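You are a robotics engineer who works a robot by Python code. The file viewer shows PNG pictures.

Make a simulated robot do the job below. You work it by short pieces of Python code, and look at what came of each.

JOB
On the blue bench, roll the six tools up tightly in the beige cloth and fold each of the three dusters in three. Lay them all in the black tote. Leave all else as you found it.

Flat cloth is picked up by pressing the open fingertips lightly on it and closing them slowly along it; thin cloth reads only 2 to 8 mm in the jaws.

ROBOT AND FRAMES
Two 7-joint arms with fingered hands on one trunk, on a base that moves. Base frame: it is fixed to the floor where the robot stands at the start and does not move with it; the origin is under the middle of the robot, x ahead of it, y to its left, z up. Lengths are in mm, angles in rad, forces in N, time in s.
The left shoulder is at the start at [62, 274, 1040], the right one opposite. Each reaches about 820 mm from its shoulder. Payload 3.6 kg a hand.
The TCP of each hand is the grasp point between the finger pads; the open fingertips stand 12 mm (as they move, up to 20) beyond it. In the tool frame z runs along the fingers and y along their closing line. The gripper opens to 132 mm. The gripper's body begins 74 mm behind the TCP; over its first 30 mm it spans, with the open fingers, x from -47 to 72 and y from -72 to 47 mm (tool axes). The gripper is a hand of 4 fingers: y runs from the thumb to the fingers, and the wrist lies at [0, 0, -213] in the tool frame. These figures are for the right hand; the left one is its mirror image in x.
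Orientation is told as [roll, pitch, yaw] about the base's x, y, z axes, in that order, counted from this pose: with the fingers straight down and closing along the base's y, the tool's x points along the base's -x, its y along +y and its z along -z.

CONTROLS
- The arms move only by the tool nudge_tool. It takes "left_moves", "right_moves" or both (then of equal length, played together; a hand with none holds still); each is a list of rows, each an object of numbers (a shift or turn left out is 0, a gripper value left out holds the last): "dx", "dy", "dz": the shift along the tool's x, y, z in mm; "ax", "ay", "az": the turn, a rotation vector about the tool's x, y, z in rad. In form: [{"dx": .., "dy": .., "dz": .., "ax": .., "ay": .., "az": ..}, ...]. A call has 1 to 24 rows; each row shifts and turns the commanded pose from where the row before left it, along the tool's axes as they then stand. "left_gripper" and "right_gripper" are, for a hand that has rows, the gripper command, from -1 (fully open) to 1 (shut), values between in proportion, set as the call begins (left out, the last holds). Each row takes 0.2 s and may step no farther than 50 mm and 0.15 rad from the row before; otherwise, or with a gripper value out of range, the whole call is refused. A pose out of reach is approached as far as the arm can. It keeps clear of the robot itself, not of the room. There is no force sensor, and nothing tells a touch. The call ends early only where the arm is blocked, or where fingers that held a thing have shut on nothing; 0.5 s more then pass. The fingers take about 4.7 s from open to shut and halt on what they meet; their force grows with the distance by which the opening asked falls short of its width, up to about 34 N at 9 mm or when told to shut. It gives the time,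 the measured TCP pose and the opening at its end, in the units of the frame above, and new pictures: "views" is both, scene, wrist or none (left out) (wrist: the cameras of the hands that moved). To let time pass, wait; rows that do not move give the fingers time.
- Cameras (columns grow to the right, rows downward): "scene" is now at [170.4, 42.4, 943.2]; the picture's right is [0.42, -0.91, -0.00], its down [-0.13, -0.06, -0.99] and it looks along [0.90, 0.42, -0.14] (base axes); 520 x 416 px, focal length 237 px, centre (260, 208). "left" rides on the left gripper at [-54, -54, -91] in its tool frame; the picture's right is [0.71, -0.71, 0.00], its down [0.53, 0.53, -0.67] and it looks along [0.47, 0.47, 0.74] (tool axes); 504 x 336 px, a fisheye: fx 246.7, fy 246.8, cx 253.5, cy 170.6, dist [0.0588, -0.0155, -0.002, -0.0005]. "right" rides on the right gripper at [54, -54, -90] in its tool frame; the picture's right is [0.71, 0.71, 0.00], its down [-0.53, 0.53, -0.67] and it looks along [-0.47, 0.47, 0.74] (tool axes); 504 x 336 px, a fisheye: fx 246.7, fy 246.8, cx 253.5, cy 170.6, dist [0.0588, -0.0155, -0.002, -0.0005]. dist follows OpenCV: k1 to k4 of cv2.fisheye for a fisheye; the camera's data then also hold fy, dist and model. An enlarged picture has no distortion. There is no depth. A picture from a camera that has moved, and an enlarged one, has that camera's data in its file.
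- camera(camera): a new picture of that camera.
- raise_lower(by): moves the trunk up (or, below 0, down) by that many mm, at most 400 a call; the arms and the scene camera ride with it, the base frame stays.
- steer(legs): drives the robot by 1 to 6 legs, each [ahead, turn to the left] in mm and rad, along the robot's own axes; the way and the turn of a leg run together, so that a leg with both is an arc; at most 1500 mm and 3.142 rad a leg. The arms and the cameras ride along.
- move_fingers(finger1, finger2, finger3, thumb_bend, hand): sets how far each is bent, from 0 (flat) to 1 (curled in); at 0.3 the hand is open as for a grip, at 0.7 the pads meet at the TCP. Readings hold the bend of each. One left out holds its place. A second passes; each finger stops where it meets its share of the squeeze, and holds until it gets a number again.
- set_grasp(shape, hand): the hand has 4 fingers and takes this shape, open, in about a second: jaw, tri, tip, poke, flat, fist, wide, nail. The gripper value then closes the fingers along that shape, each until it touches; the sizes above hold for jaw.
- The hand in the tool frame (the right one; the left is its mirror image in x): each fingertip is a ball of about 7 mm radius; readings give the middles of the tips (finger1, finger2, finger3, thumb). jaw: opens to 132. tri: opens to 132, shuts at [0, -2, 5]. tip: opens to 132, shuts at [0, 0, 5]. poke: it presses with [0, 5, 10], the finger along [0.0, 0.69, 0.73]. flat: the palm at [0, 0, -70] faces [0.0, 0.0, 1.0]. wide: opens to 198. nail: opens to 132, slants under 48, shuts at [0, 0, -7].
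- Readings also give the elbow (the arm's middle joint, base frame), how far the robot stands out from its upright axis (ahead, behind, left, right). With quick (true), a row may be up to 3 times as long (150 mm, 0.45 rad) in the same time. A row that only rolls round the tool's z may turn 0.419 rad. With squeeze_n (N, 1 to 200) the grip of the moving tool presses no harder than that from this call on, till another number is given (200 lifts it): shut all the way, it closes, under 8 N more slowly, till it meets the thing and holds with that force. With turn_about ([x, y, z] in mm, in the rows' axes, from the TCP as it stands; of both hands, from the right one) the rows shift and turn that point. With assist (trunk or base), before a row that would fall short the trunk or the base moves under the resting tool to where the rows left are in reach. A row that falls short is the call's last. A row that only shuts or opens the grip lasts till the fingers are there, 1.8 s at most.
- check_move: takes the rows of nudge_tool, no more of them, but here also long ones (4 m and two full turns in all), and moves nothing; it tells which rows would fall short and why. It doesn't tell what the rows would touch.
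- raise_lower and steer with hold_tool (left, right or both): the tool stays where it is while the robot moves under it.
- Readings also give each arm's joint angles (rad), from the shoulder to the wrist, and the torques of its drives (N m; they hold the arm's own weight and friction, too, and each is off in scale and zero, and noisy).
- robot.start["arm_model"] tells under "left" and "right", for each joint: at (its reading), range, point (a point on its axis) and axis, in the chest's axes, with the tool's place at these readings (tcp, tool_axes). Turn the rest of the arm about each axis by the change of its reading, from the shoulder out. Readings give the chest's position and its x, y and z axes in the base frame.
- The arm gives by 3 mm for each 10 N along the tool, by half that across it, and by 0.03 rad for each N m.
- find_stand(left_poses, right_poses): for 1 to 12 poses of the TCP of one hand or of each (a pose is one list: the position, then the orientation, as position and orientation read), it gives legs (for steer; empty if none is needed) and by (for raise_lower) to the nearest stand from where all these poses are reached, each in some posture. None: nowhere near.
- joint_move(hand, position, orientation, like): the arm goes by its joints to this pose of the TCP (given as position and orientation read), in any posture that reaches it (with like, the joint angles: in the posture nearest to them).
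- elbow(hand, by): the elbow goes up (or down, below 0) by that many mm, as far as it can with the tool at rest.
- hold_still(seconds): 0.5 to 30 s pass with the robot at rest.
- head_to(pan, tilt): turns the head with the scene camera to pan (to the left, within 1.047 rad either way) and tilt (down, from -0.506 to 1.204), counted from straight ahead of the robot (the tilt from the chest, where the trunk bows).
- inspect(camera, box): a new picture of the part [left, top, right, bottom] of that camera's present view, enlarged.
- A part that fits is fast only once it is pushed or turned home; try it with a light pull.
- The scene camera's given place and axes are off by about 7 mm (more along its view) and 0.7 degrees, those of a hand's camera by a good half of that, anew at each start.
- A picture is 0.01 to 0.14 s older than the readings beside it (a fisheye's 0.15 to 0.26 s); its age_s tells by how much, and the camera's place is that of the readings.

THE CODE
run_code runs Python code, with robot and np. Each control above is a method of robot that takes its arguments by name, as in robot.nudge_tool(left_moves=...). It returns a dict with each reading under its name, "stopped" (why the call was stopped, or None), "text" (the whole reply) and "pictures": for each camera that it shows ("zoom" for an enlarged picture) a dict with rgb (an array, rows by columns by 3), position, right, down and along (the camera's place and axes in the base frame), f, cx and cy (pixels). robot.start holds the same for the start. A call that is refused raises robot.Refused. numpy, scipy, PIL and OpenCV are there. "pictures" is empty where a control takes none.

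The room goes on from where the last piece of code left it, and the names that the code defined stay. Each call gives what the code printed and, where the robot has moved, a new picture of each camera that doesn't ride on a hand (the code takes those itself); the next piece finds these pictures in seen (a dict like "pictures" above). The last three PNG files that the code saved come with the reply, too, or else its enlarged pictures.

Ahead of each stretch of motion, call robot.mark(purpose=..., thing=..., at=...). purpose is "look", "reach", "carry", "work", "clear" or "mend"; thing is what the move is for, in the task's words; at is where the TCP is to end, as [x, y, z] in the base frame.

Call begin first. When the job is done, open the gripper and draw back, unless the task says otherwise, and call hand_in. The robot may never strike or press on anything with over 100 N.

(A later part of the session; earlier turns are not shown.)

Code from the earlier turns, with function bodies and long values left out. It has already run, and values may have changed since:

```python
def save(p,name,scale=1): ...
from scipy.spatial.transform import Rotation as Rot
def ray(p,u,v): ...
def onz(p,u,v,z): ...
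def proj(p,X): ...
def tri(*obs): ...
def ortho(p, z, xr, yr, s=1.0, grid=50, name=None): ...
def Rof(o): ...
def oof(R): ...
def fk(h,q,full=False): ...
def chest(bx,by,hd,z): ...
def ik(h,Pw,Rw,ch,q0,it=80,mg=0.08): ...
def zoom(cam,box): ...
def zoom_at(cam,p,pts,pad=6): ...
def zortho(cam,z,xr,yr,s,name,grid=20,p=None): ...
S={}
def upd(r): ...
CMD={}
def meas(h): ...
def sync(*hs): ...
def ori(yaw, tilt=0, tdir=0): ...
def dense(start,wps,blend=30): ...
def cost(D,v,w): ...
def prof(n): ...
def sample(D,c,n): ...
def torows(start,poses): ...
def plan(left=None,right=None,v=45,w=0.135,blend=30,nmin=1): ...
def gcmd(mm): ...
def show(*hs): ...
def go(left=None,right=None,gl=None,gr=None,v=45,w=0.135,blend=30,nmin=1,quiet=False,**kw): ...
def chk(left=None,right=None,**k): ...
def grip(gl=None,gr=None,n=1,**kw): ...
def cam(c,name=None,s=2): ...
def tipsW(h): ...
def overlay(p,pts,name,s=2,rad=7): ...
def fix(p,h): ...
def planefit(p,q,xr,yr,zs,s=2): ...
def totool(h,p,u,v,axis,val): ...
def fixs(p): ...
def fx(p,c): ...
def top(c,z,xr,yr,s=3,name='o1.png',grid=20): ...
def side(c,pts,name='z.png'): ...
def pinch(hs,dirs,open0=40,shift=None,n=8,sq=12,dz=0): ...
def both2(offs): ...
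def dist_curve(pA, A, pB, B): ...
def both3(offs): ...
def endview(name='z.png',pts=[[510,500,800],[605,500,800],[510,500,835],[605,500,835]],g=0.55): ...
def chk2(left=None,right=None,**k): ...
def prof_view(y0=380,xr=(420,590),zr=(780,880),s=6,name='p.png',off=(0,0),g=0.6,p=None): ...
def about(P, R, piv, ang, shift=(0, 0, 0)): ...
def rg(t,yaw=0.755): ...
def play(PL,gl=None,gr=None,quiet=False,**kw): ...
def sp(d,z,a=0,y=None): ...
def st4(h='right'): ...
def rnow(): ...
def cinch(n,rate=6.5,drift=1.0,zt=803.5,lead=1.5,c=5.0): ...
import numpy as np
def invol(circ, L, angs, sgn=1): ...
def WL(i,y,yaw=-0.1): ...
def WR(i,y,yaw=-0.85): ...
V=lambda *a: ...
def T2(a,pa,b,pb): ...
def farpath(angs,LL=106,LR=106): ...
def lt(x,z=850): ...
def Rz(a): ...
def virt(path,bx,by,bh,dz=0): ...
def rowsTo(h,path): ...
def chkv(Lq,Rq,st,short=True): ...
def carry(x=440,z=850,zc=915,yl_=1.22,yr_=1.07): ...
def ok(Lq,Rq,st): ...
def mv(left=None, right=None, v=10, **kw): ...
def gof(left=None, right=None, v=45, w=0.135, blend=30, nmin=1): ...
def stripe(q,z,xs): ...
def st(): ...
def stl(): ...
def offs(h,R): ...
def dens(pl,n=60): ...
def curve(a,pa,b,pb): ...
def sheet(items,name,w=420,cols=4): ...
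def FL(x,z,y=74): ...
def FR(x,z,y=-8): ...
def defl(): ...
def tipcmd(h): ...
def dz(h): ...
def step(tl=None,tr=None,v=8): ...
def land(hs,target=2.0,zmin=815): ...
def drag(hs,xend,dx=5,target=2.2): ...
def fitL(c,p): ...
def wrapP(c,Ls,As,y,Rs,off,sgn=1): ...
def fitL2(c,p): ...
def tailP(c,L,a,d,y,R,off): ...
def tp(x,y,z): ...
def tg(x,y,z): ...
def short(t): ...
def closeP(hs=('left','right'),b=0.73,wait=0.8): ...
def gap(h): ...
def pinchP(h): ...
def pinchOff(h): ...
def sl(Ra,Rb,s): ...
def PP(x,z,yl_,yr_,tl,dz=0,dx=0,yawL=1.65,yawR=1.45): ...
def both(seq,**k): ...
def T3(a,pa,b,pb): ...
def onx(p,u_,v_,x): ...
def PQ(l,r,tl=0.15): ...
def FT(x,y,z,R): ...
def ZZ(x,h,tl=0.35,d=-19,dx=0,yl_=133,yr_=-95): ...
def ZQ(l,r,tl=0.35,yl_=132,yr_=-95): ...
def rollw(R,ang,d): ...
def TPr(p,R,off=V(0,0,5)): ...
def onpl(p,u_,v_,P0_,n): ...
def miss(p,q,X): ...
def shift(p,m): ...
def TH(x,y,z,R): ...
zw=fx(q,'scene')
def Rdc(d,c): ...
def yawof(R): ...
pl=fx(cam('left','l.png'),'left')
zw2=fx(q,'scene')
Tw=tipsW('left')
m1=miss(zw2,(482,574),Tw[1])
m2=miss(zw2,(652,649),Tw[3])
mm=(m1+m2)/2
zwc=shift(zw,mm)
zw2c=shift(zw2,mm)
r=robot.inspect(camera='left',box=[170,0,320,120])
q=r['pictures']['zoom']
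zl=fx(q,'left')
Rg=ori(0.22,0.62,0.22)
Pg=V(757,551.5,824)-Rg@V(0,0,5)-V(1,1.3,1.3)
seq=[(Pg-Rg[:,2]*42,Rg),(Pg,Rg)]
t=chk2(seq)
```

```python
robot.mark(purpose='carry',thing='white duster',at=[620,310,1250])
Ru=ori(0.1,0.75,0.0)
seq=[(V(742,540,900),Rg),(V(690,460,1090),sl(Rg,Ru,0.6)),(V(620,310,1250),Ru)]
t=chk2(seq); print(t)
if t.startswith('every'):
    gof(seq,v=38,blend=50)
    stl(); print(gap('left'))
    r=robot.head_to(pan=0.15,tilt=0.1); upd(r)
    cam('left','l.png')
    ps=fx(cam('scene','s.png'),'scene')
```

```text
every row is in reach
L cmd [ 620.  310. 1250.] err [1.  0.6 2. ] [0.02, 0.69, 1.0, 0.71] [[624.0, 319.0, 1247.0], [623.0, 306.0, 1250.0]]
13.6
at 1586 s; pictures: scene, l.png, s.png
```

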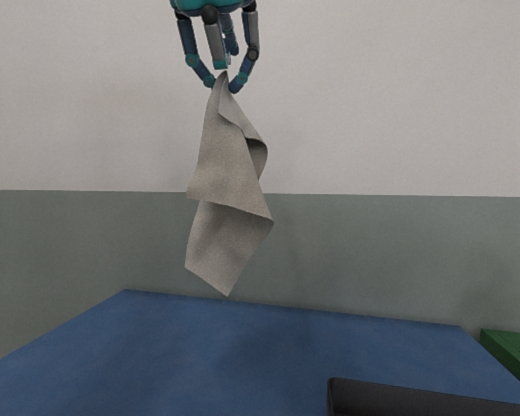

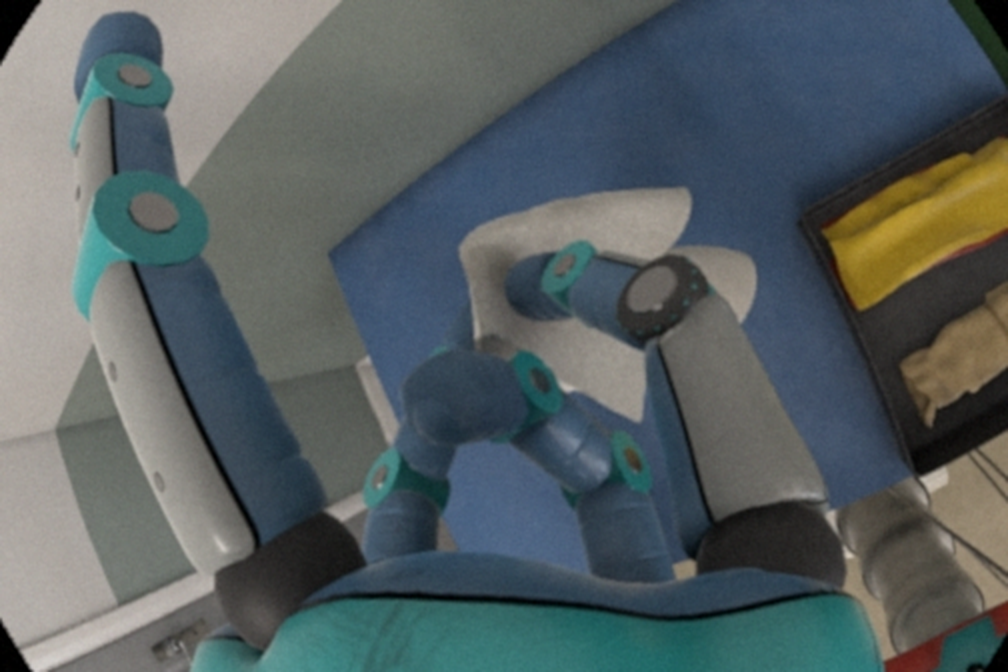

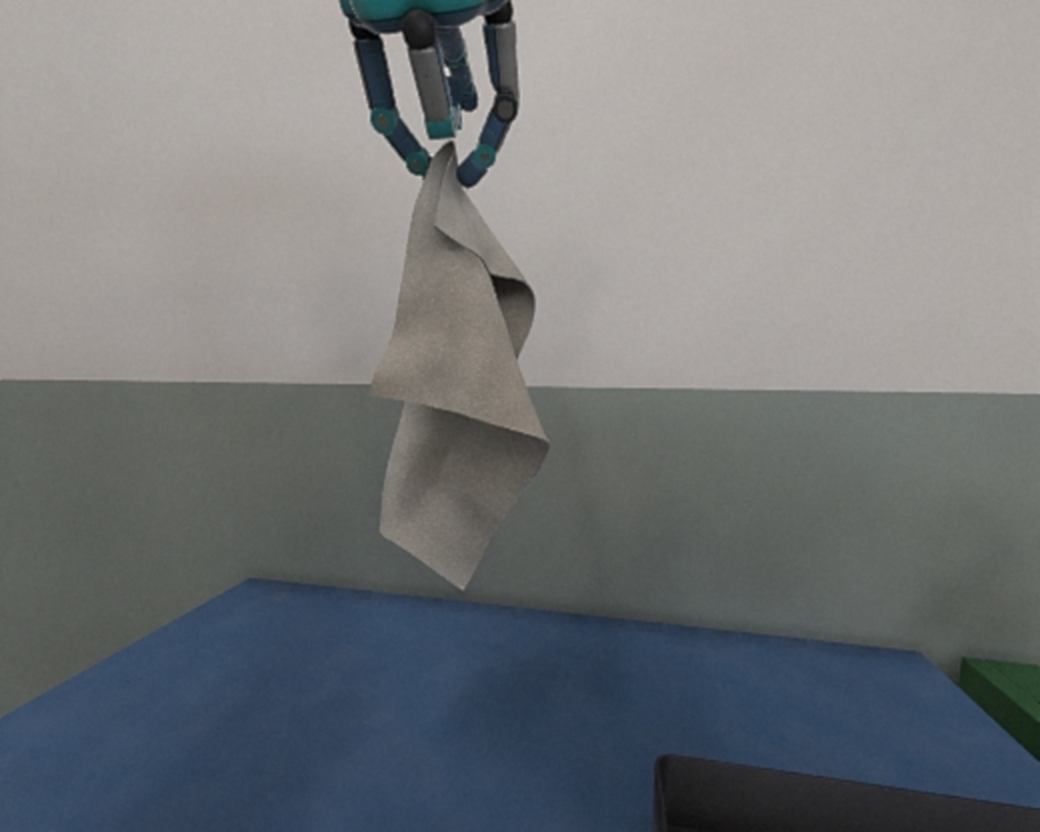

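```python
r=robot.inspect(camera='scene',box=[130,55,330,310]); q=r['pictures']['zoom']; save(q,'z.png',2); zs=fx(q,'scene'); print(q['rgb'].shape,q['position'])
r=robot.inspect(camera='scene',box=[170,60,290,170]); q=r['pictures']['zoom']; save(q,'z2.png',2); zs2=fx(q,'scene')
pr=fx(cam('right','r.png'),'right')
st()
```

```text
(416, 520, 3) [ 302.8  218.  1123.8]
cmd [513.1 -93.9 923. ] err [2.5 0.9 0.8] [0.01, 0.62, 1.0, 0.57] [[501.0, -81.0, 915.0], [539.0, -109.0, 925.0]]
at 1587 s; pictures: z.png, z2.png, r.png
```

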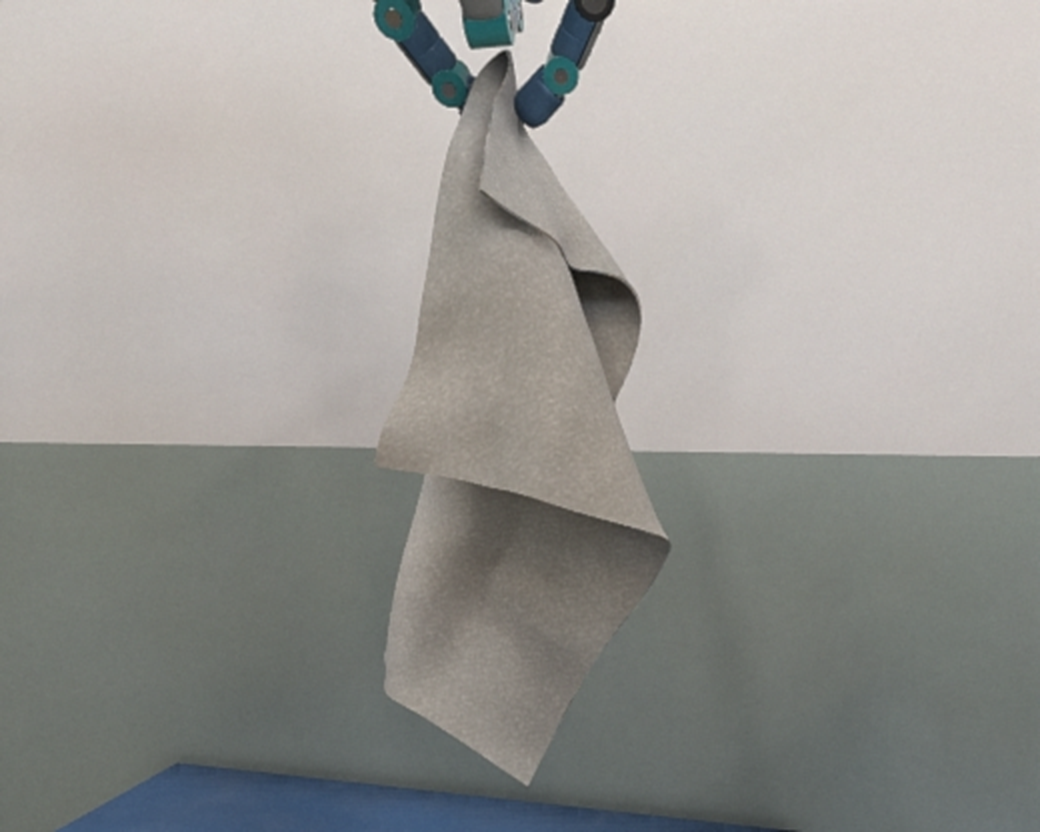

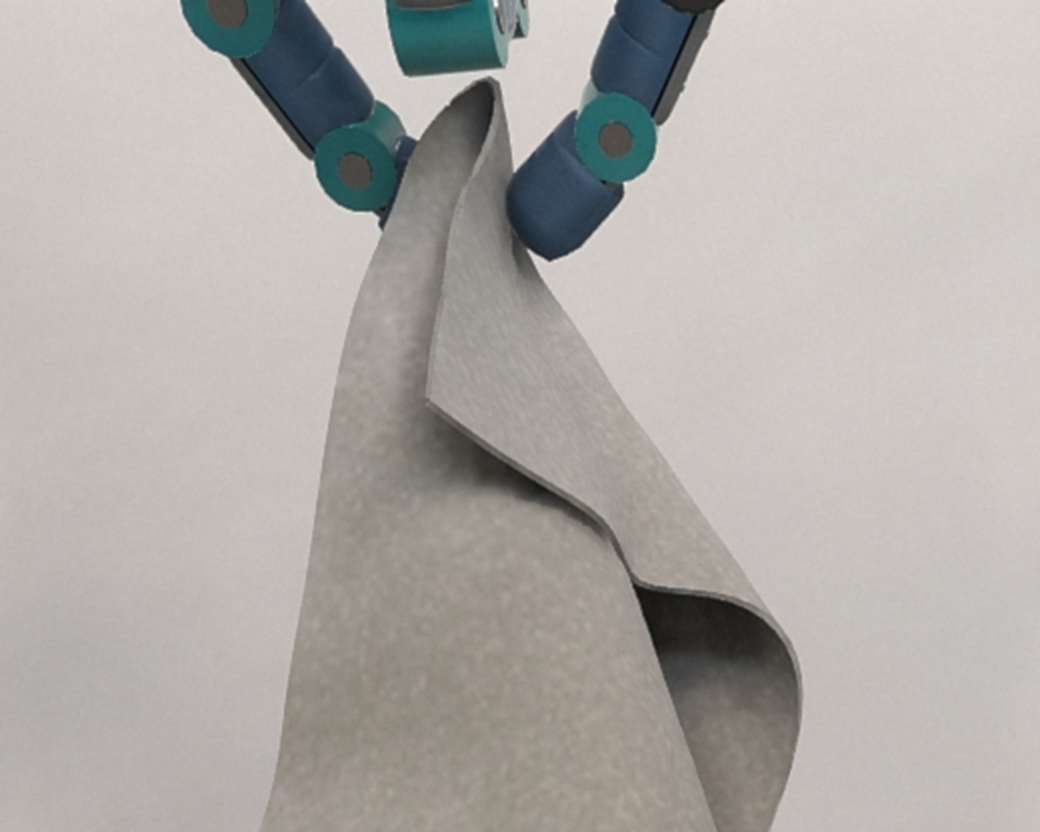

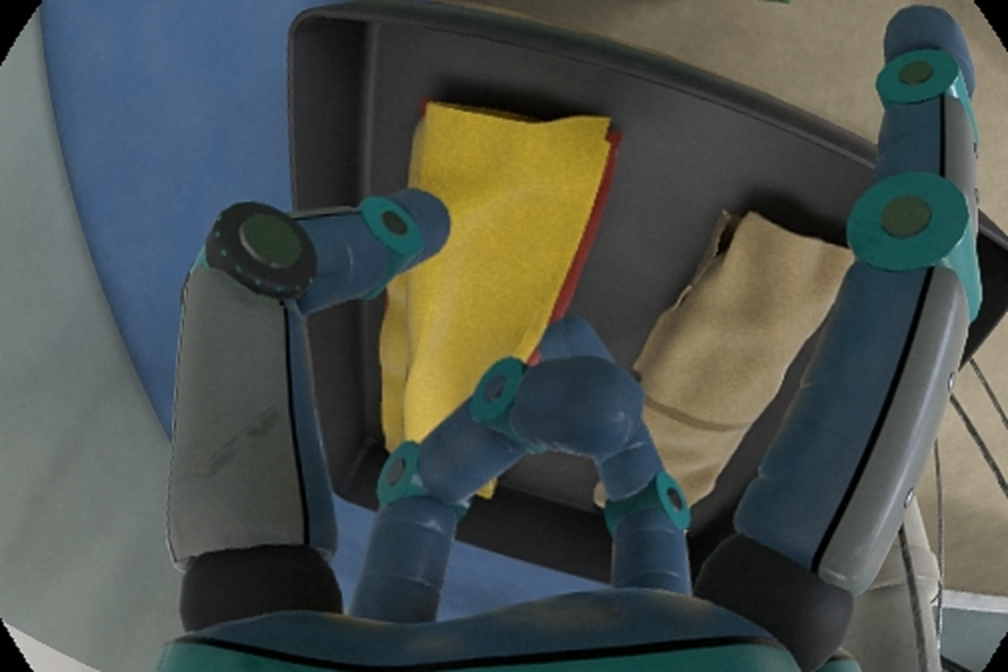

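```python
pl=fx(cam('left'),'left')
Tw=tipsW('left')
m=miss(zs2,(548,215),Tw[3]); print('miss',m.round(1))
zsc=shift(zs,m)
print('A',T3(zsc,(482,190),pl,(641,420)))
print('F',T3(zsc,(668,542),pl,(755,280)))
print('curl',T3(zsc,(640,310),pl,(688,195)))
for nm,px in [('B',(378,464)),('C',(528,784)),('F',(668,542)),('top',(505,50)),('E',(385,690))]:
    print(nm,[onx(zsc,px[0]/2,px[1]/2,x).round(0).tolist() for x in (540,570,600,630,660)])
for x in (540,570,600,630):
    B=onx(zsc,378/2,464/2,x); print(x,(proj(pl,B[None])[0]*2).round())
```

```text
miss [-1.2  2.9  1. ]
A (array([ 577.5,  311.5, 1204.2]), [1.5, 1.5])
F (array([ 598.6,  248.8, 1075.5]), [1.5, 1.5])
curl (array([ 639. ,  262.2, 1170.3]), [1.4, 1.4])
B [[540.0, 338.0, 1108.0], [570.0, 352.0, 1107.0], [600.0, 367.0, 1105.0], [630.0, 382.0, 1103.0], [660.0, 396.0, 1102.0]]
C [[540.0, 288.0, 1002.0], [570.0, 296.0, 988.0], [600.0, 305.0, 972.0], [630.0, 313.0, 958.0], [660.0, 322.0, 942.0]]
F [[540.0, 242.0, 1085.0], [570.0, 245.0, 1080.0], [600.0, 247.0, 1075.0], [630.0, 250.0, 1071.0], [660.0, 253.0, 1066.0]]
top [[540.0, 292.0, 1234.0], [570.0, 302.0, 1248.0], [600.0, 310.0, 1262.0], [630.0, 320.0, 1277.0], [660.0, 328.0, 1291.0]]
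E [[540.0, 338.0, 1032.0], [570.0, 352.0, 1021.0], [600.0, 367.0, 1009.0], [630.0, 382.0, 998.0], [660.0, 396.0, 987.0]]
540 [660. 459.]
570 [611. 421.]
600 [564. 383.]
630 [519. 347.]
at 1587 s; pictures: none, as the robot has not moved
```

```python
Rr=ori(1.45,1.9,1.45); Rs=CMD['right'][1]
robot.mark(purpose='reach',thing='white duster corner',at=[607,300,1038])
seqR=[(V(535,-40,1000),sl(Rs,Rr,0.2)),(V(575,110,1040),sl(Rs,Rr,0.75)),(V(597,232,1022),Rr)]
seqL=[(V(620,310,1300),CMD['left'][1])]
t=chk2(seqL,seqR); print(t)
print(chk2(None,seqR+[(V(605,305,1040),Rr)]))
for s_ in seqR:
    P_,R_=s_; print((P_+R_@V(0,0,-213)).round(),(P_+R_@V(98,0,-12)).round(),(P_+R_@V(54,-54,-90)).round())
```

```text
every row is in reach
right hand would fall short: row 16, 17 (row 16: the arm would meet the robot's body; short by 24.0 mm and 0.0 rad; another posture of the arm reaches the last pose; with assist the robot looks for a place from which the rows are in reach)
[ 466. -115. 1187.] [ 488. -119.  965.] [ 527. -142. 1059.]
[ 519.  -94. 1064.] [565.  89. 944.] [600.   4. 994.]
[573.  32. 953.] [599. 252. 925.] [642. 158. 942.]
at 1587 s; pictures: scene
```

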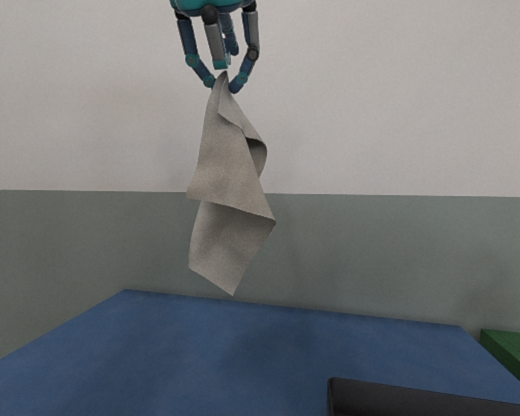

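```python
seqR=[(V(530,-70,990),sl(Rs,Rr,0.2)),(V(570,50,1030),sl(Rs,Rr,0.75)),(V(597,148,1018),Rr)]
seqL=[(V(620,228,1300),CMD['left'][1])]
t=chk2(seqL,seqR); print(t)
print(chk2(None,seqR+[(V(605,235,1040),Rr)]))
print(chk2(None,seqR+[(V(605,225,1040),Rr),(V(590,200,1130),ori(1.5,1.2,1.1)),(V(560,190,1215),ori(1.52,0.55,0.5))]))
if t.startswith('every'):
    robot.mark(purpose='reach',thing='white duster corner',at=[607,220,1038])
    gof(seqL,seqR,v=40,blend=50)
    upd(robot.hold_still(seconds=1.0))
    st(); stl(); print(gap('left'))
    ps=fx(cam('scene','s.png'),'scene'); pr=fx(cam('right','r.png'),'right')
```

```text
every row is in reach
every row is in reach
every row is in reach
cmd [ 597.  148. 1018.] err [3.6 1.2 0.6] [0.01, 0.62, 1.0, 0.57] [[581.0, 157.0, 1020.0], [629.0, 150.0, 1021.0]]
L cmd [ 620.  228. 1300.] err [2.3 1.  2.1] [0.02, 0.69, 1.0, 0.71] [[625.0, 238.0, 1298.0], [625.0, 225.0, 1300.0]]
13.6
at 1593 s; pictures: scene, s.png, r.png
```

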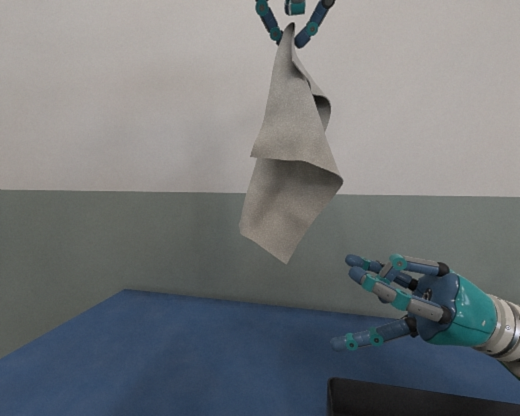

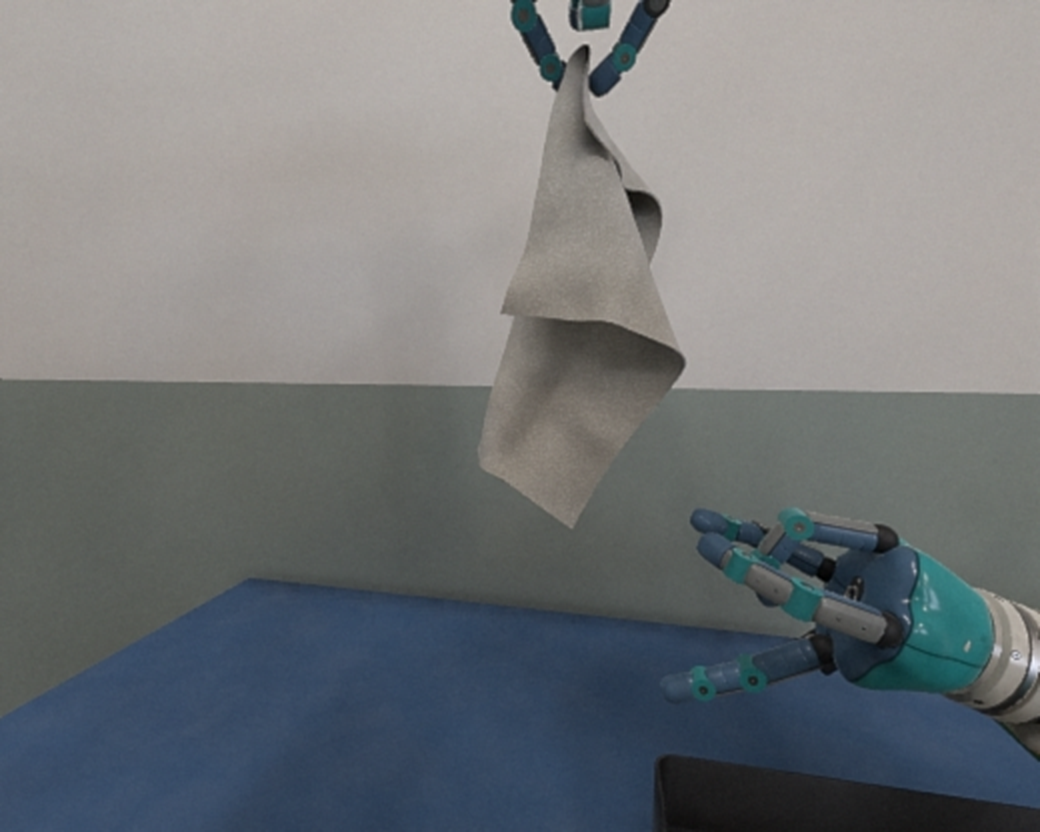

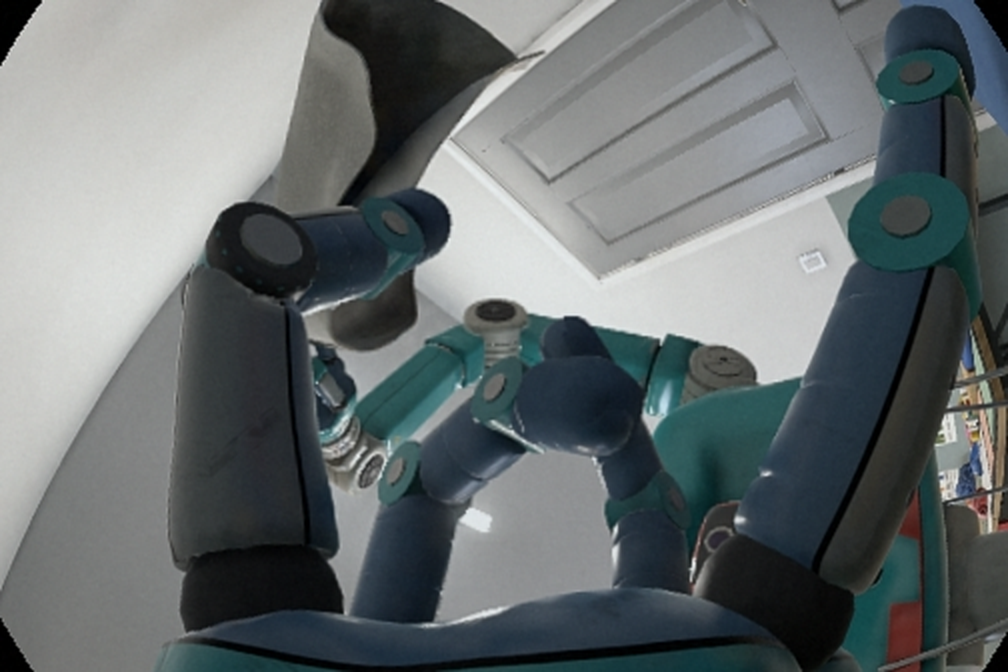

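```python
r=robot.inspect(camera='scene',box=[230,160,390,300]); q=r['pictures']['zoom']; save(q,'z.png',2); zs=fx(q,'scene')
r=robot.inspect(camera='right',box=[150,0,300,150]); q=r['pictures']['zoom']; save(q,'zr.png',2); zr=fx(q,'right')
Tw=tipsW('right')
m1=miss(ps,(712,547),Tw[1]); m2=miss(ps,(703,520),Tw[3]); print(m1.round(1),m2.round(1))
psc=shift(ps,(m1+m2)/2)
print('C',T3(psc,(573,528),pr,(545,52)))
print('F',T3(psc,(684,360),pr,(385,350)))
print('B',T3(psc,(502,313),pr,(385,350)))
```

```text
[2.  6.9 0.9] [1.6 6.3 0.6]
C (array([ 637.7,  237.8, 1007.5]), [0.3, 0.3])
F (array([ 593.6,  177.4, 1124.3]), [5.1, 5.1])
B (array([ 572.5,  248.6, 1170.1]), [32.5, 32.5])
at 1593 s; pictures: z.png, zr.png
```

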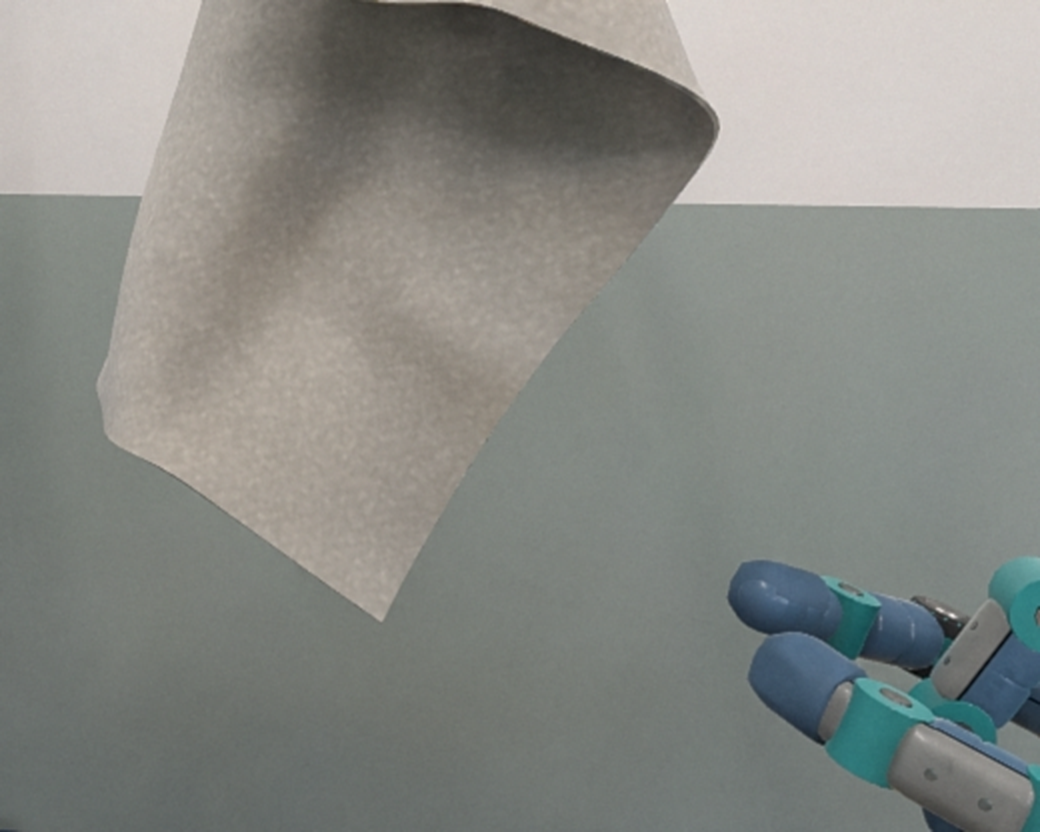

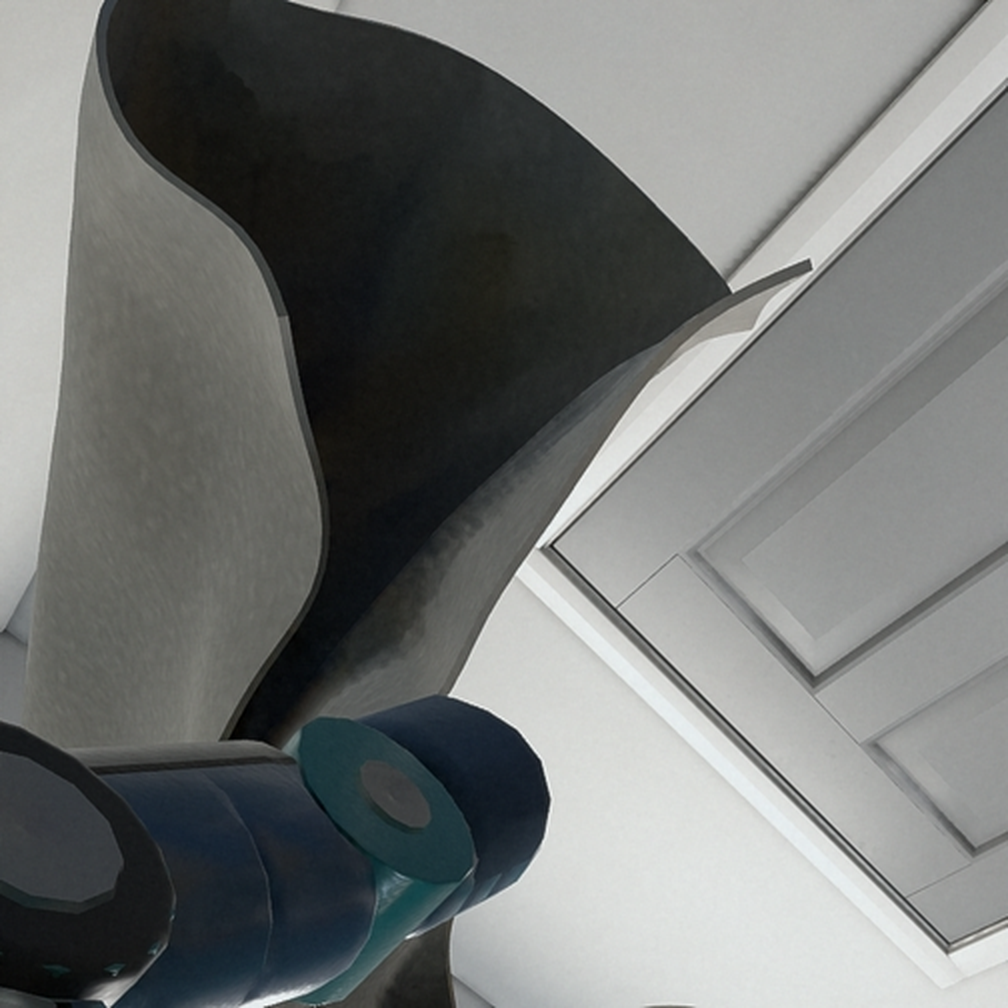

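```python
m1=miss(zs,(785,672),Tw[1]); m2=miss(zs,(762,596),Tw[3]); print(m1.round(1),m2.round(1), 'wrist',miss(zr,(470,790),Tw[3]).round(1))
zsc=shift(zs,(m1+m2)/2)
print('C',T2(zsc,(383,620),zr,(810,264)))
curve(zsc,[(400,585),(430,535),(470,470),(520,390),(600,295)],zr,[(810,264),(760,286),(705,318),(655,368),(590,460),(520,570),(450,690)])
print('CD')
curve(zsc,[(350,598),(300,562),(240,520),(170,472)],zr,[(810,264),(775,295),(755,330),(720,332),(680,350)])
print('CD2')
curve(zsc,[(350,598),(300,562),(240,520),(170,472),(108,435)],zr,[(810,264),(730,292),(650,200),(540,95),(440,42),(300,0)])
```

```text
[1.6 5.5 0.7] [1.6 5.3 1.1] wrist [-3.2 -1.5  1. ]
C (array([ 638. ,  236.1, 1006.8]), [0.4, 0.4])
(400, 585) [ 641.2  232.  1015.1] [0.0, 0.0] [726. 306.]
(430, 535) [ 641.5  224.9 1027.9] [0.1, 0.1] [631. 403.]
(470, 470) [ 638.2  215.7 1045. ] [0.1, 0.1] [535. 547.]
(520, 390) [ 633.8  205.6 1064.3] [1.3, 1.3] [450. 690.]
(600, 295) [ 633.5  197.8 1076.3] [15.5, 15.5] [450. 690.]
CD
(350, 598) [ 637.6  243.9 1012.4] [0.0, 0.0] [791. 281.]
(300, 562) [ 636.9  256.1 1021.1] [0.0, 0.0] [771. 302.]
(240, 520) [ 635.2  270.6 1031.3] [0.0, 0.0] [756. 327.]
(170, 472) [ 636.1  288.  1042.3] [0.0, 0.0] [735. 331.]
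CD2
(350, 598) [ 638.6  244.  1012.1] [0.0, 0.0] [788. 272.]
(300, 562) [ 639.3  256.3 1020.2] [0.1, 0.1] [766. 280.]
(240, 520) [ 640.1  271.3 1029.8] [0.2, 0.2] [744. 287.]
(170, 472) [ 645.   289.7 1040.3] [0.0, 0.0] [709. 267.]
(108, 435) [ 648.5  306.5 1048.3] [0.1, 0.1] [693. 250.]
at 1593 s; pictures: none, as the robot has not moved
```

```python
Rr2=ori(1.55,2.0,1.55)
pp=V(640.5,240.5,1034)
Pg=pp-Rr2@V(0,0,5)-V(3.4,1.2,0.6)
seqR=[(Pg-Rr2[:,2]*45,Rr2),(Pg,Rr2)]
t=chk2(None,seqR); print(t)
print(S['right_elbow'])
if t.startswith('every'):
    robot.mark(purpose='reach',thing='white duster corner',at=[float(v) for v in Pg.round()])
    gof(None,seqR,v=32,blend=20)
    st()
    r=robot.inspect(camera='scene',box=[230,170,380,300]); q=r['pictures']['zoom']; save(q,'z.png',2); zs=fx(q,'scene')
    pr=fx(cam('right','r.png'),'right')
```

```text
right hand would fall short: row 2, 3, 4 (row 2: joint 7 at its end (1 is at the shoulder); short by 27.0 mm and 0.07 rad; another posture of the arm reaches the last pose; with assist the robot looks for a place from which the rows are in reach)
[295.9, -110.9, 907.2]
at 1593 s; pictures: scene
```

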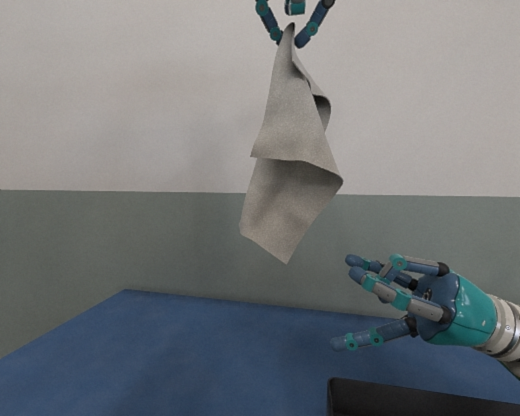

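```python
print(S['right_joint angles'],S["right joints allow a turn about the tool's z of"])
for (yw,tl,td) in [(1.45,1.9,1.45),(1.35,1.9,1.35),(1.35,2.0,1.35),(1.2,2.0,1.2),(1.25,1.9,1.25),(1.55,1.95,1.35),(1.2,1.95,1.4),(1.5,1.8,1.5)]:
    R_=ori(yw,tl,td); Pg=pp-R_@V(0,0,5)-V(3.4,1.2,0.6)
    print((yw,tl,td),chk2(None,[(Pg-R_[:,2]*45,R_),(Pg,R_)])[:130],'||',chk2(None,[(Pg-R_[:,2]*45,R_),(Pg,R_),(V(605,205,1130),ori(1.45,1.2,1.0)),(V(560,190,1215),ori(1.52,0.55,0.5))])[:130])
```

```text
[0.38, 0.145, -0.12, 1.503, 2.021, -1.161, -3.0] [6.283, 0.0]
(1.45, 1.9, 1.45) right hand would fall short: row 3, 4 (row 3: the arm would meet the robot's body; short by 16.0 mm and 0.0 rad; another posture o || every row is in reach
(1.35, 1.9, 1.35) right hand would fall short: row 3, 4 (row 3: the arm would meet the robot's body; short by 8.0 mm and 0.0 rad; another posture of || every row is in reach
(1.35, 2.0, 1.35) right hand would fall short: row 2, 3, 4 (row 2: the arm would meet the robot's body; short by 29.0 mm and 0.07 rad; another postu || right hand would fall short: row 2 (row 2: the arm would meet the robot's body; short by 38.0 mm and 0.07 rad; another posture of 
(1.2, 2.0, 1.2) right hand would fall short: row 2, 3, 4, 5 (row 2: joint 7 at its end (1 is at the shoulder); short by 10.0 mm and 0.052 rad; ano || right hand would fall short: row 2, 3 (row 2: joint 7 at its end (1 is at the shoulder); short by 14.0 mm and 0.07 rad; another po
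(1.25, 1.9, 1.25) right hand would fall short: row 4 (row 4: the arm would meet the robot's body; short by 17.0 mm and 0.0 rad; another posture of t || every row is in reach
(1.55, 1.95, 1.35) right hand would fall short: row 2, 3, 4, 5 (row 2: joint 7 at its end (1 is at the shoulder); short by 18.0 mm and 0.087 rad; ano || right hand would fall short: row 2, 3 (row 2: joint 7 at its end (1 is at the shoulder); short by 26.0 mm and 0.122 rad; another p
(1.2, 1.95, 1.4) every row is in reach || every row is in reach
(1.5, 1.8, 1.5) every row is in reach || every row is in reach
at 1593 s; pictures: scene
```

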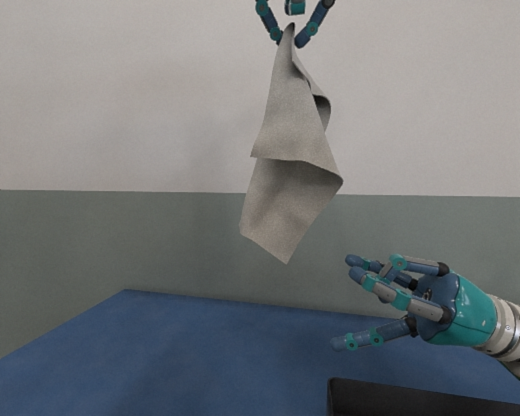

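```python
from scipy.optimize import least_squares
def fkA(h,q):
    m=robot.start['arm_model'][h]; T=np.eye(4); pts=[]
    for i in range(7):
        a=np.array(m['axis'][i]); a=a/np.linalg.norm(a); p_=np.array(m['point'][i],float)
        pts.append((T@np.r_[p_,1])[:3])
        Rj=Rot.from_rotvec(a*(q[i]-m['at'][i])).as_matrix(); M=np.eye(4); M[:3,:3]=Rj; M[:3,3]=p_-Rj@p_
        T=T@M
    Cp=np.array(S['chest position']); Ca=np.array(S['chest axes']).T
    P_=Cp+Ca@(T@np.r_[m['tcp'],1])[:3]; R_=Ca@T[:3,:3]@np.array(m['tool_axes']).T
    return P_,R_,np.array([Cp+Ca@p_ for p_ in pts])
q0=np.array(S['right_joint angles']); P_,R_,J=fkA('right',q0); print(P_.round(),meas('right')[0],J.round())
def ikz(h,P_,R_,zel,q0):
    def f(q):
        a,b,J=fkA(h,q); return np.r_[a-P_,200*Rot.from_matrix(b@R_.T).as_rotvec(),J[3,2]-zel]
    s_=least_squares(f,q0); return s_.x,s_.cost
for o in [(1.2,1.95,1.4),(1.5,1.8,1.5),(1.4,1.8,1.45)]:
    R_=ori(*o); Pg=pp-R_@V(0,0,5)
    for zel in (905,925,950,990,1040):
        q,c=ikz('right',Pg,R_,zel,q0); J=fkA('right',q)[2]
        print(o,zel,q.round(2),round(c,1),J[3].round(),J[5].round())
```

```text
[ 600.  149. 1020.] [ 600.6  149.2 1018.6] [[ 152.  -12. 1186.]
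 [ 160.  -80. 1187.]
 [ 192.  -91. 1100.]
 [ 296. -111.  907.]
 [ 391.  -95.  902.]
 [ 575.  -51.  952.]
 [ 582.    1.  970.]]
(1.2, 1.95, 1.4) 905 [ 0.48 -0.08 -0.11  1.35  1.88 -1.05 -2.88] 135.8 [315. -37. 918.] [592.  40. 953.]
(1.2, 1.95, 1.4) 925 [ 0.53 -0.08 -0.08  1.28  1.9  -1.09 -2.91] 0.4 [327. -35. 926.] [605.  41. 953.]
(1.2, 1.95, 1.4) 950 [ 0.63  0.24 -0.55  1.29  2.53 -0.8  -3.18] 0.0 [ 363. -116.  950.] [606.  41. 953.]
(1.2, 1.95, 1.4) 990 [ 0.77  0.42 -0.89  1.29  3.1  -0.72 -3.53] 0.0 [ 395. -153.  990.] [606.  41. 953.]
(1.2, 1.95, 1.4) 1040 [ 0.96  0.53 -1.23  1.3   3.65 -0.77 -3.88] 0.0 [ 426. -169. 1040.] [606.  41. 953.]
(1.5, 1.8, 1.5) 905 [ 0.52 -0.07 -0.06  1.39  1.71 -1.16 -2.9 ] 321.4 [327. -39. 925.] [603.  28. 981.]
(1.5, 1.8, 1.5) 925 [ 0.57 -0.07 -0.04  1.33  1.72 -1.2  -2.93] 50.9 [339. -38. 933.] [616.  28. 983.]
(1.5, 1.8, 1.5) 950 [ 0.64  0.16 -0.34  1.28  2.08 -0.99 -3.03] 0.0 [366. -94. 950.] [626.  29. 985.]
(1.5, 1.8, 1.5) 990 [ 0.77  0.39 -0.73  1.29  2.62 -0.78 -3.3 ] 0.0 [ 396. -148.  990.] [626.  29. 985.]
(1.5, 1.8, 1.5) 1040 [ 0.94  0.53 -1.08  1.3   3.19 -0.72 -3.65] 0.0 [ 425. -172. 1040.] [626.  29. 985.]
(1.4, 1.8, 1.45) 905 [ 0.5  -0.07 -0.07  1.42  1.69 -1.11 -2.85] 222.4 [322. -39. 922.] [597.  29. 982.]
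(1.4, 1.8, 1.45) 925 [ 0.55 -0.07 -0.05  1.36  1.7  -1.15 -2.87] 15.2 [334. -38. 929.] [610.  30. 984.]
(1.4, 1.8, 1.45) 950 [ 0.63  0.21 -0.43  1.34  2.16 -0.87 -3.01] 0.0 [ 364. -110.  950.] [615.  30. 985.]
(1.4, 1.8, 1.45) 990 [ 0.76  0.42 -0.77  1.35  2.68 -0.69 -3.29] 0.0 [ 394. -157.  990.] [615.  30. 985.]
(1.4, 1.8, 1.45) 1040 [ 0.93  0.56 -1.1   1.35  3.26 -0.65 -3.68] 0.0 [ 422. -179. 1040.] [615.  30. 985.]
at 1593 s; pictures: none, as the robot has not moved
```

```python
for o in [(1.3,1.9,1.45),(1.25,1.92,1.42),(1.2,1.95,1.4)]:
    Rr2=ori(*o); Pg=pp-Rr2@V(0,0,5)-V(3.4,1.2,0.6)
    seqR=[(Pg-Rr2[:,2]*45,Rr2),(Pg,Rr2)]
    t=chk2(None,seqR,v=32,blend=20); print(o,t[:100])
    if t.startswith('every'): break
if t.startswith('every'):
    robot.mark(purpose='reach',thing='white duster corner',at=[float(v) for v in Pg.round()])
    gof(None,seqR,v=32,blend=20)
    st(); print(S['right_elbow'],S['right_joint angles'])
    r=robot.inspect(camera='scene',box=[230,170,380,300]); q=r['pictures']['zoom']; save(q,'z.png',2); zs=fx(q,'scene')
    pr=fx(cam('right','r.png'),'right')
```

```text
(1.3, 1.9, 1.45) every row is in reach
cmd [ 636.5  234.6 1031.8] err [3.4 2.  0.8] [0.01, 0.62, 1.0, 0.57] [[621.0, 243.0, 1037.0], [668.0, 239.0, 1031.0]]
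[342.9, -58.0, 934.0] [0.571, 0.009, -0.178, 1.276, 1.967, -1.068, -2.927]
at 1594 s; pictures: scene, z.png, r.png
```

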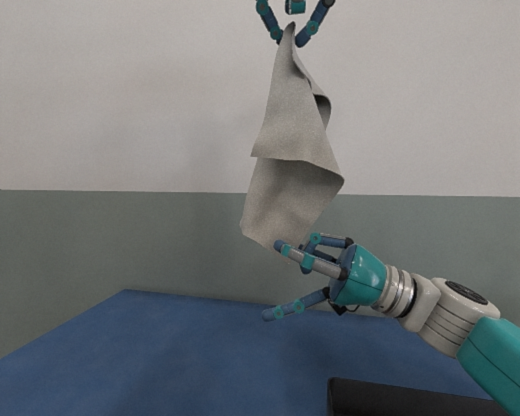

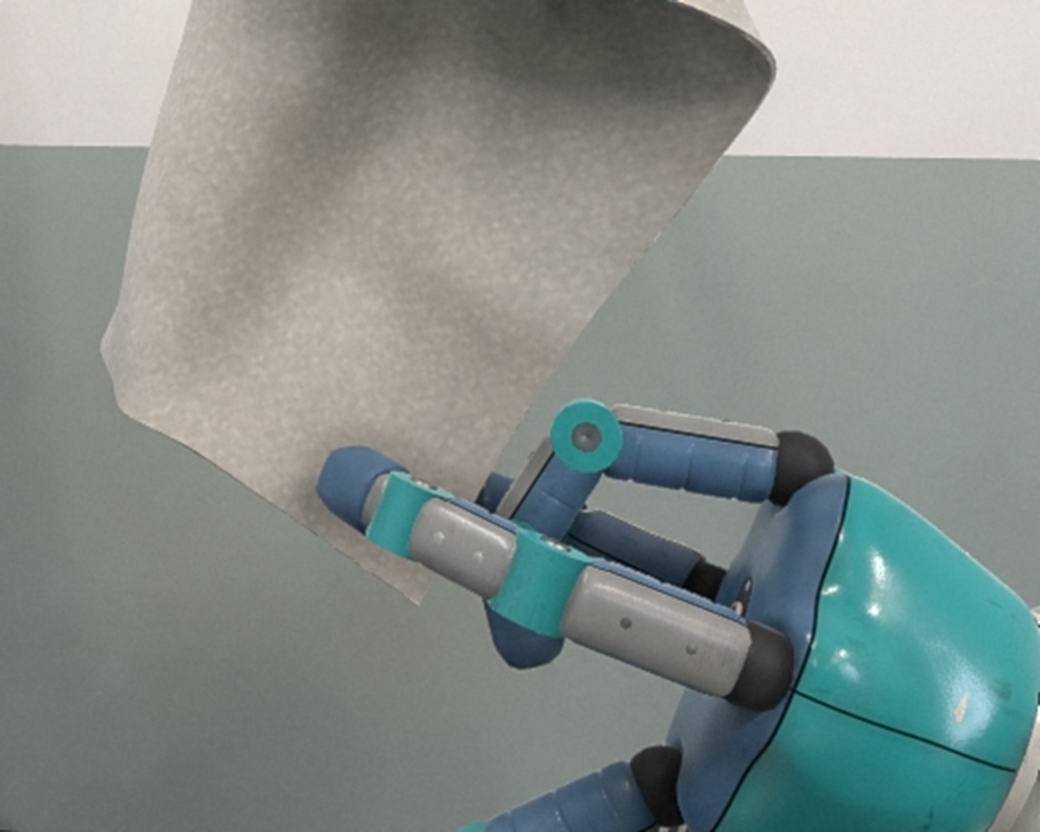

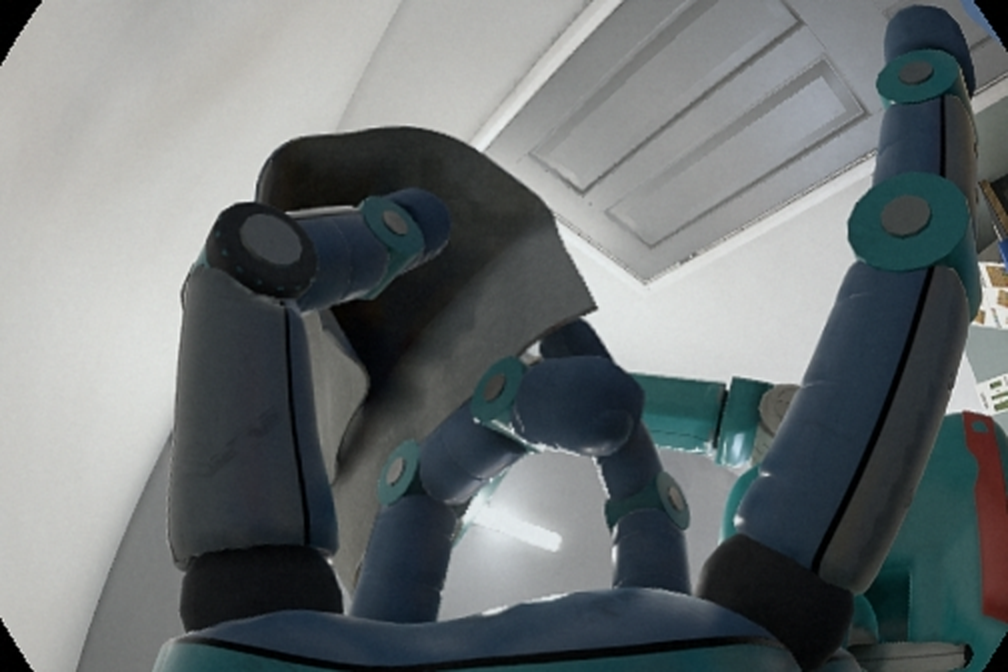

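```python
Tw=tipsW('right'); m1=miss(zs,(357,485),Tw[1]); print(m1.round(1))
zsc=shift(zs,m1); C_,e=T3(zsc,(420,603),pr,(596,309)); print(C_,e)
pc=meas('right')[0]+meas('right')[1]@V(0,0,5)
a=(pc-C_)@V(0,-0.47,0.88); b=(pc-C_)@V(0,0.83,0.55); print('from side',a,'bite',b)
if 12<a<27 and 12<b<27:
    closeP(('right',),0.74,0.8); print(gap('right'),S['right_bend'])
    r=robot.inspect(camera='scene',box=[230,170,380,300]); q=r['pictures']['zoom']; save(q,'z.png',2)
    pr=fx(cam('right','r.png'),'right')
```

```text
[-0.3  2.6 -0.3]
[ 635.8  229.3 1007.1] [0.5, 0.5]
from side 18.202576931592894 bite 24.867752856021788
11.0 [0.01, 0.71, 1.0, 0.73]
at 1596 s; pictures: scene, z.png, r.png
```

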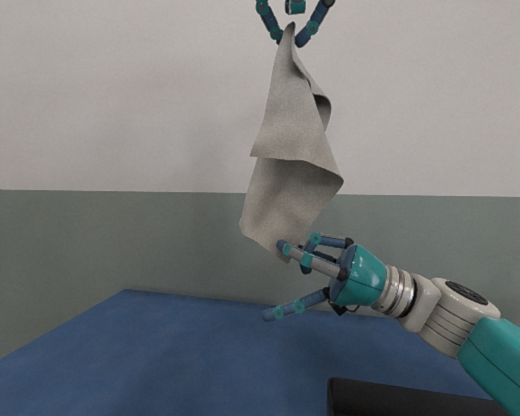

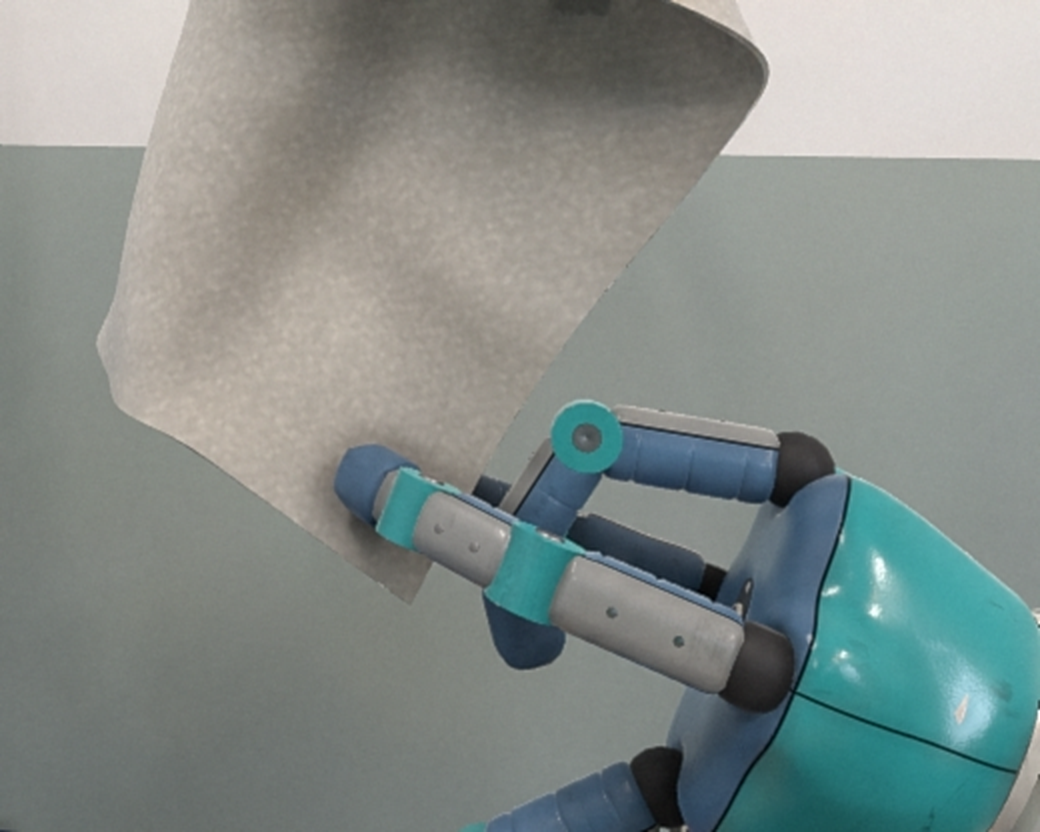

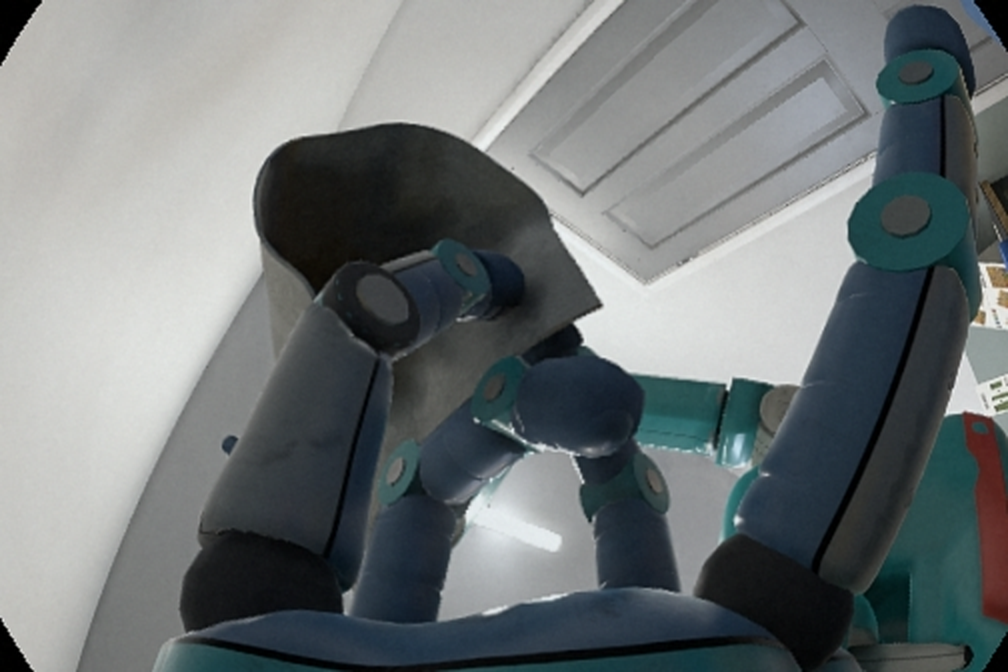

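```python
print(S['right_fingertips'],S['left_fingertips'])
r=robot.inspect(camera='right',box=[215,95,325,205]); q=r['pictures']['zoom']; save(q,'zr.png',2)
r=robot.inspect(camera='scene',box=[255,220,335,284]); q=r['pictures']['zoom']; save(q,'z.png',2)
r=robot.hold_still(seconds=0.5); upd(r); print(r['text'][:1800])
```

```text
[[97.9, 0.6, -10.8], [-0.5, 5.8, 3.5], [17.9, -0.1, -38.8], [-0.2, -5.2, 3.9]] [[-98.2, 0.5, -11.7], [-0.1, 8.9, 5.5], [-17.2, 0.2, -38.1], [0.1, -4.5, 3.0]]
time: 1596.9
left_position: [621.7, 228.7, 1302.5]
left_orientation: [-0.093, -0.743, 0.136]
left_gripper_width: 84.0
left_shape: fingers
left_bend: [0.02, 0.69, 1.0, 0.71]
left_fingertips: [[-98.2, 0.5, -11.7], [-0.1, 8.9, 5.5], [-17.2, 0.2, -38.1], [0.1, -4.5, 3.0]]
left_joint angles: [2.452, 0.688, -1.702, 1.578, -1.401, 1.274, -0.096]
left_joint torques: [9.63, 5.84, 3.25, -3.65, -0.55, -0.19, -0.15]
left_elbow: [361.1, 494.9, 1462.1]
right_position: [639.8, 236.5, 1032.6]
right_orientation: [2.737, -1.216, -1.262]
right_gripper_width: 84.4
right_shape: fingers
right_bend: [0.01, 0.71, 1.0, 0.73]
right_fingertips: [[97.9, 0.6, -10.8], [-0.5, 5.8, 3.5], [17.9, -0.1, -38.8], [-0.2, -5.2, 3.9]]
right_joint angles: [0.571, 0.009, -0.178, 1.278, 1.967, -1.066, -2.927]
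right_joint torques: [7.97, -1.27, 0.41, 4.18, 0.6, 0.11, -0.21]
right_elbow: [342.9, -58.1, 932.9]
trunk travel left (down, up): [-462.0, 214.0]
robot x, y, heading: [129.8, 202.4, 0.002]
stands out: [570.0, 250.0, 350.0, 340.0]
chest position: [132.2, 202.6, 1184.8]
chest axes: [[0.9998, 0.0039, -0.0186], [-0.0039, 1.0, 0.0], [0.0186, 0.0001, 0.9998]]
head pan, tilt: [0.15, 0.098]
at 1597 s; pictures: scene, zr.png, z.png
```

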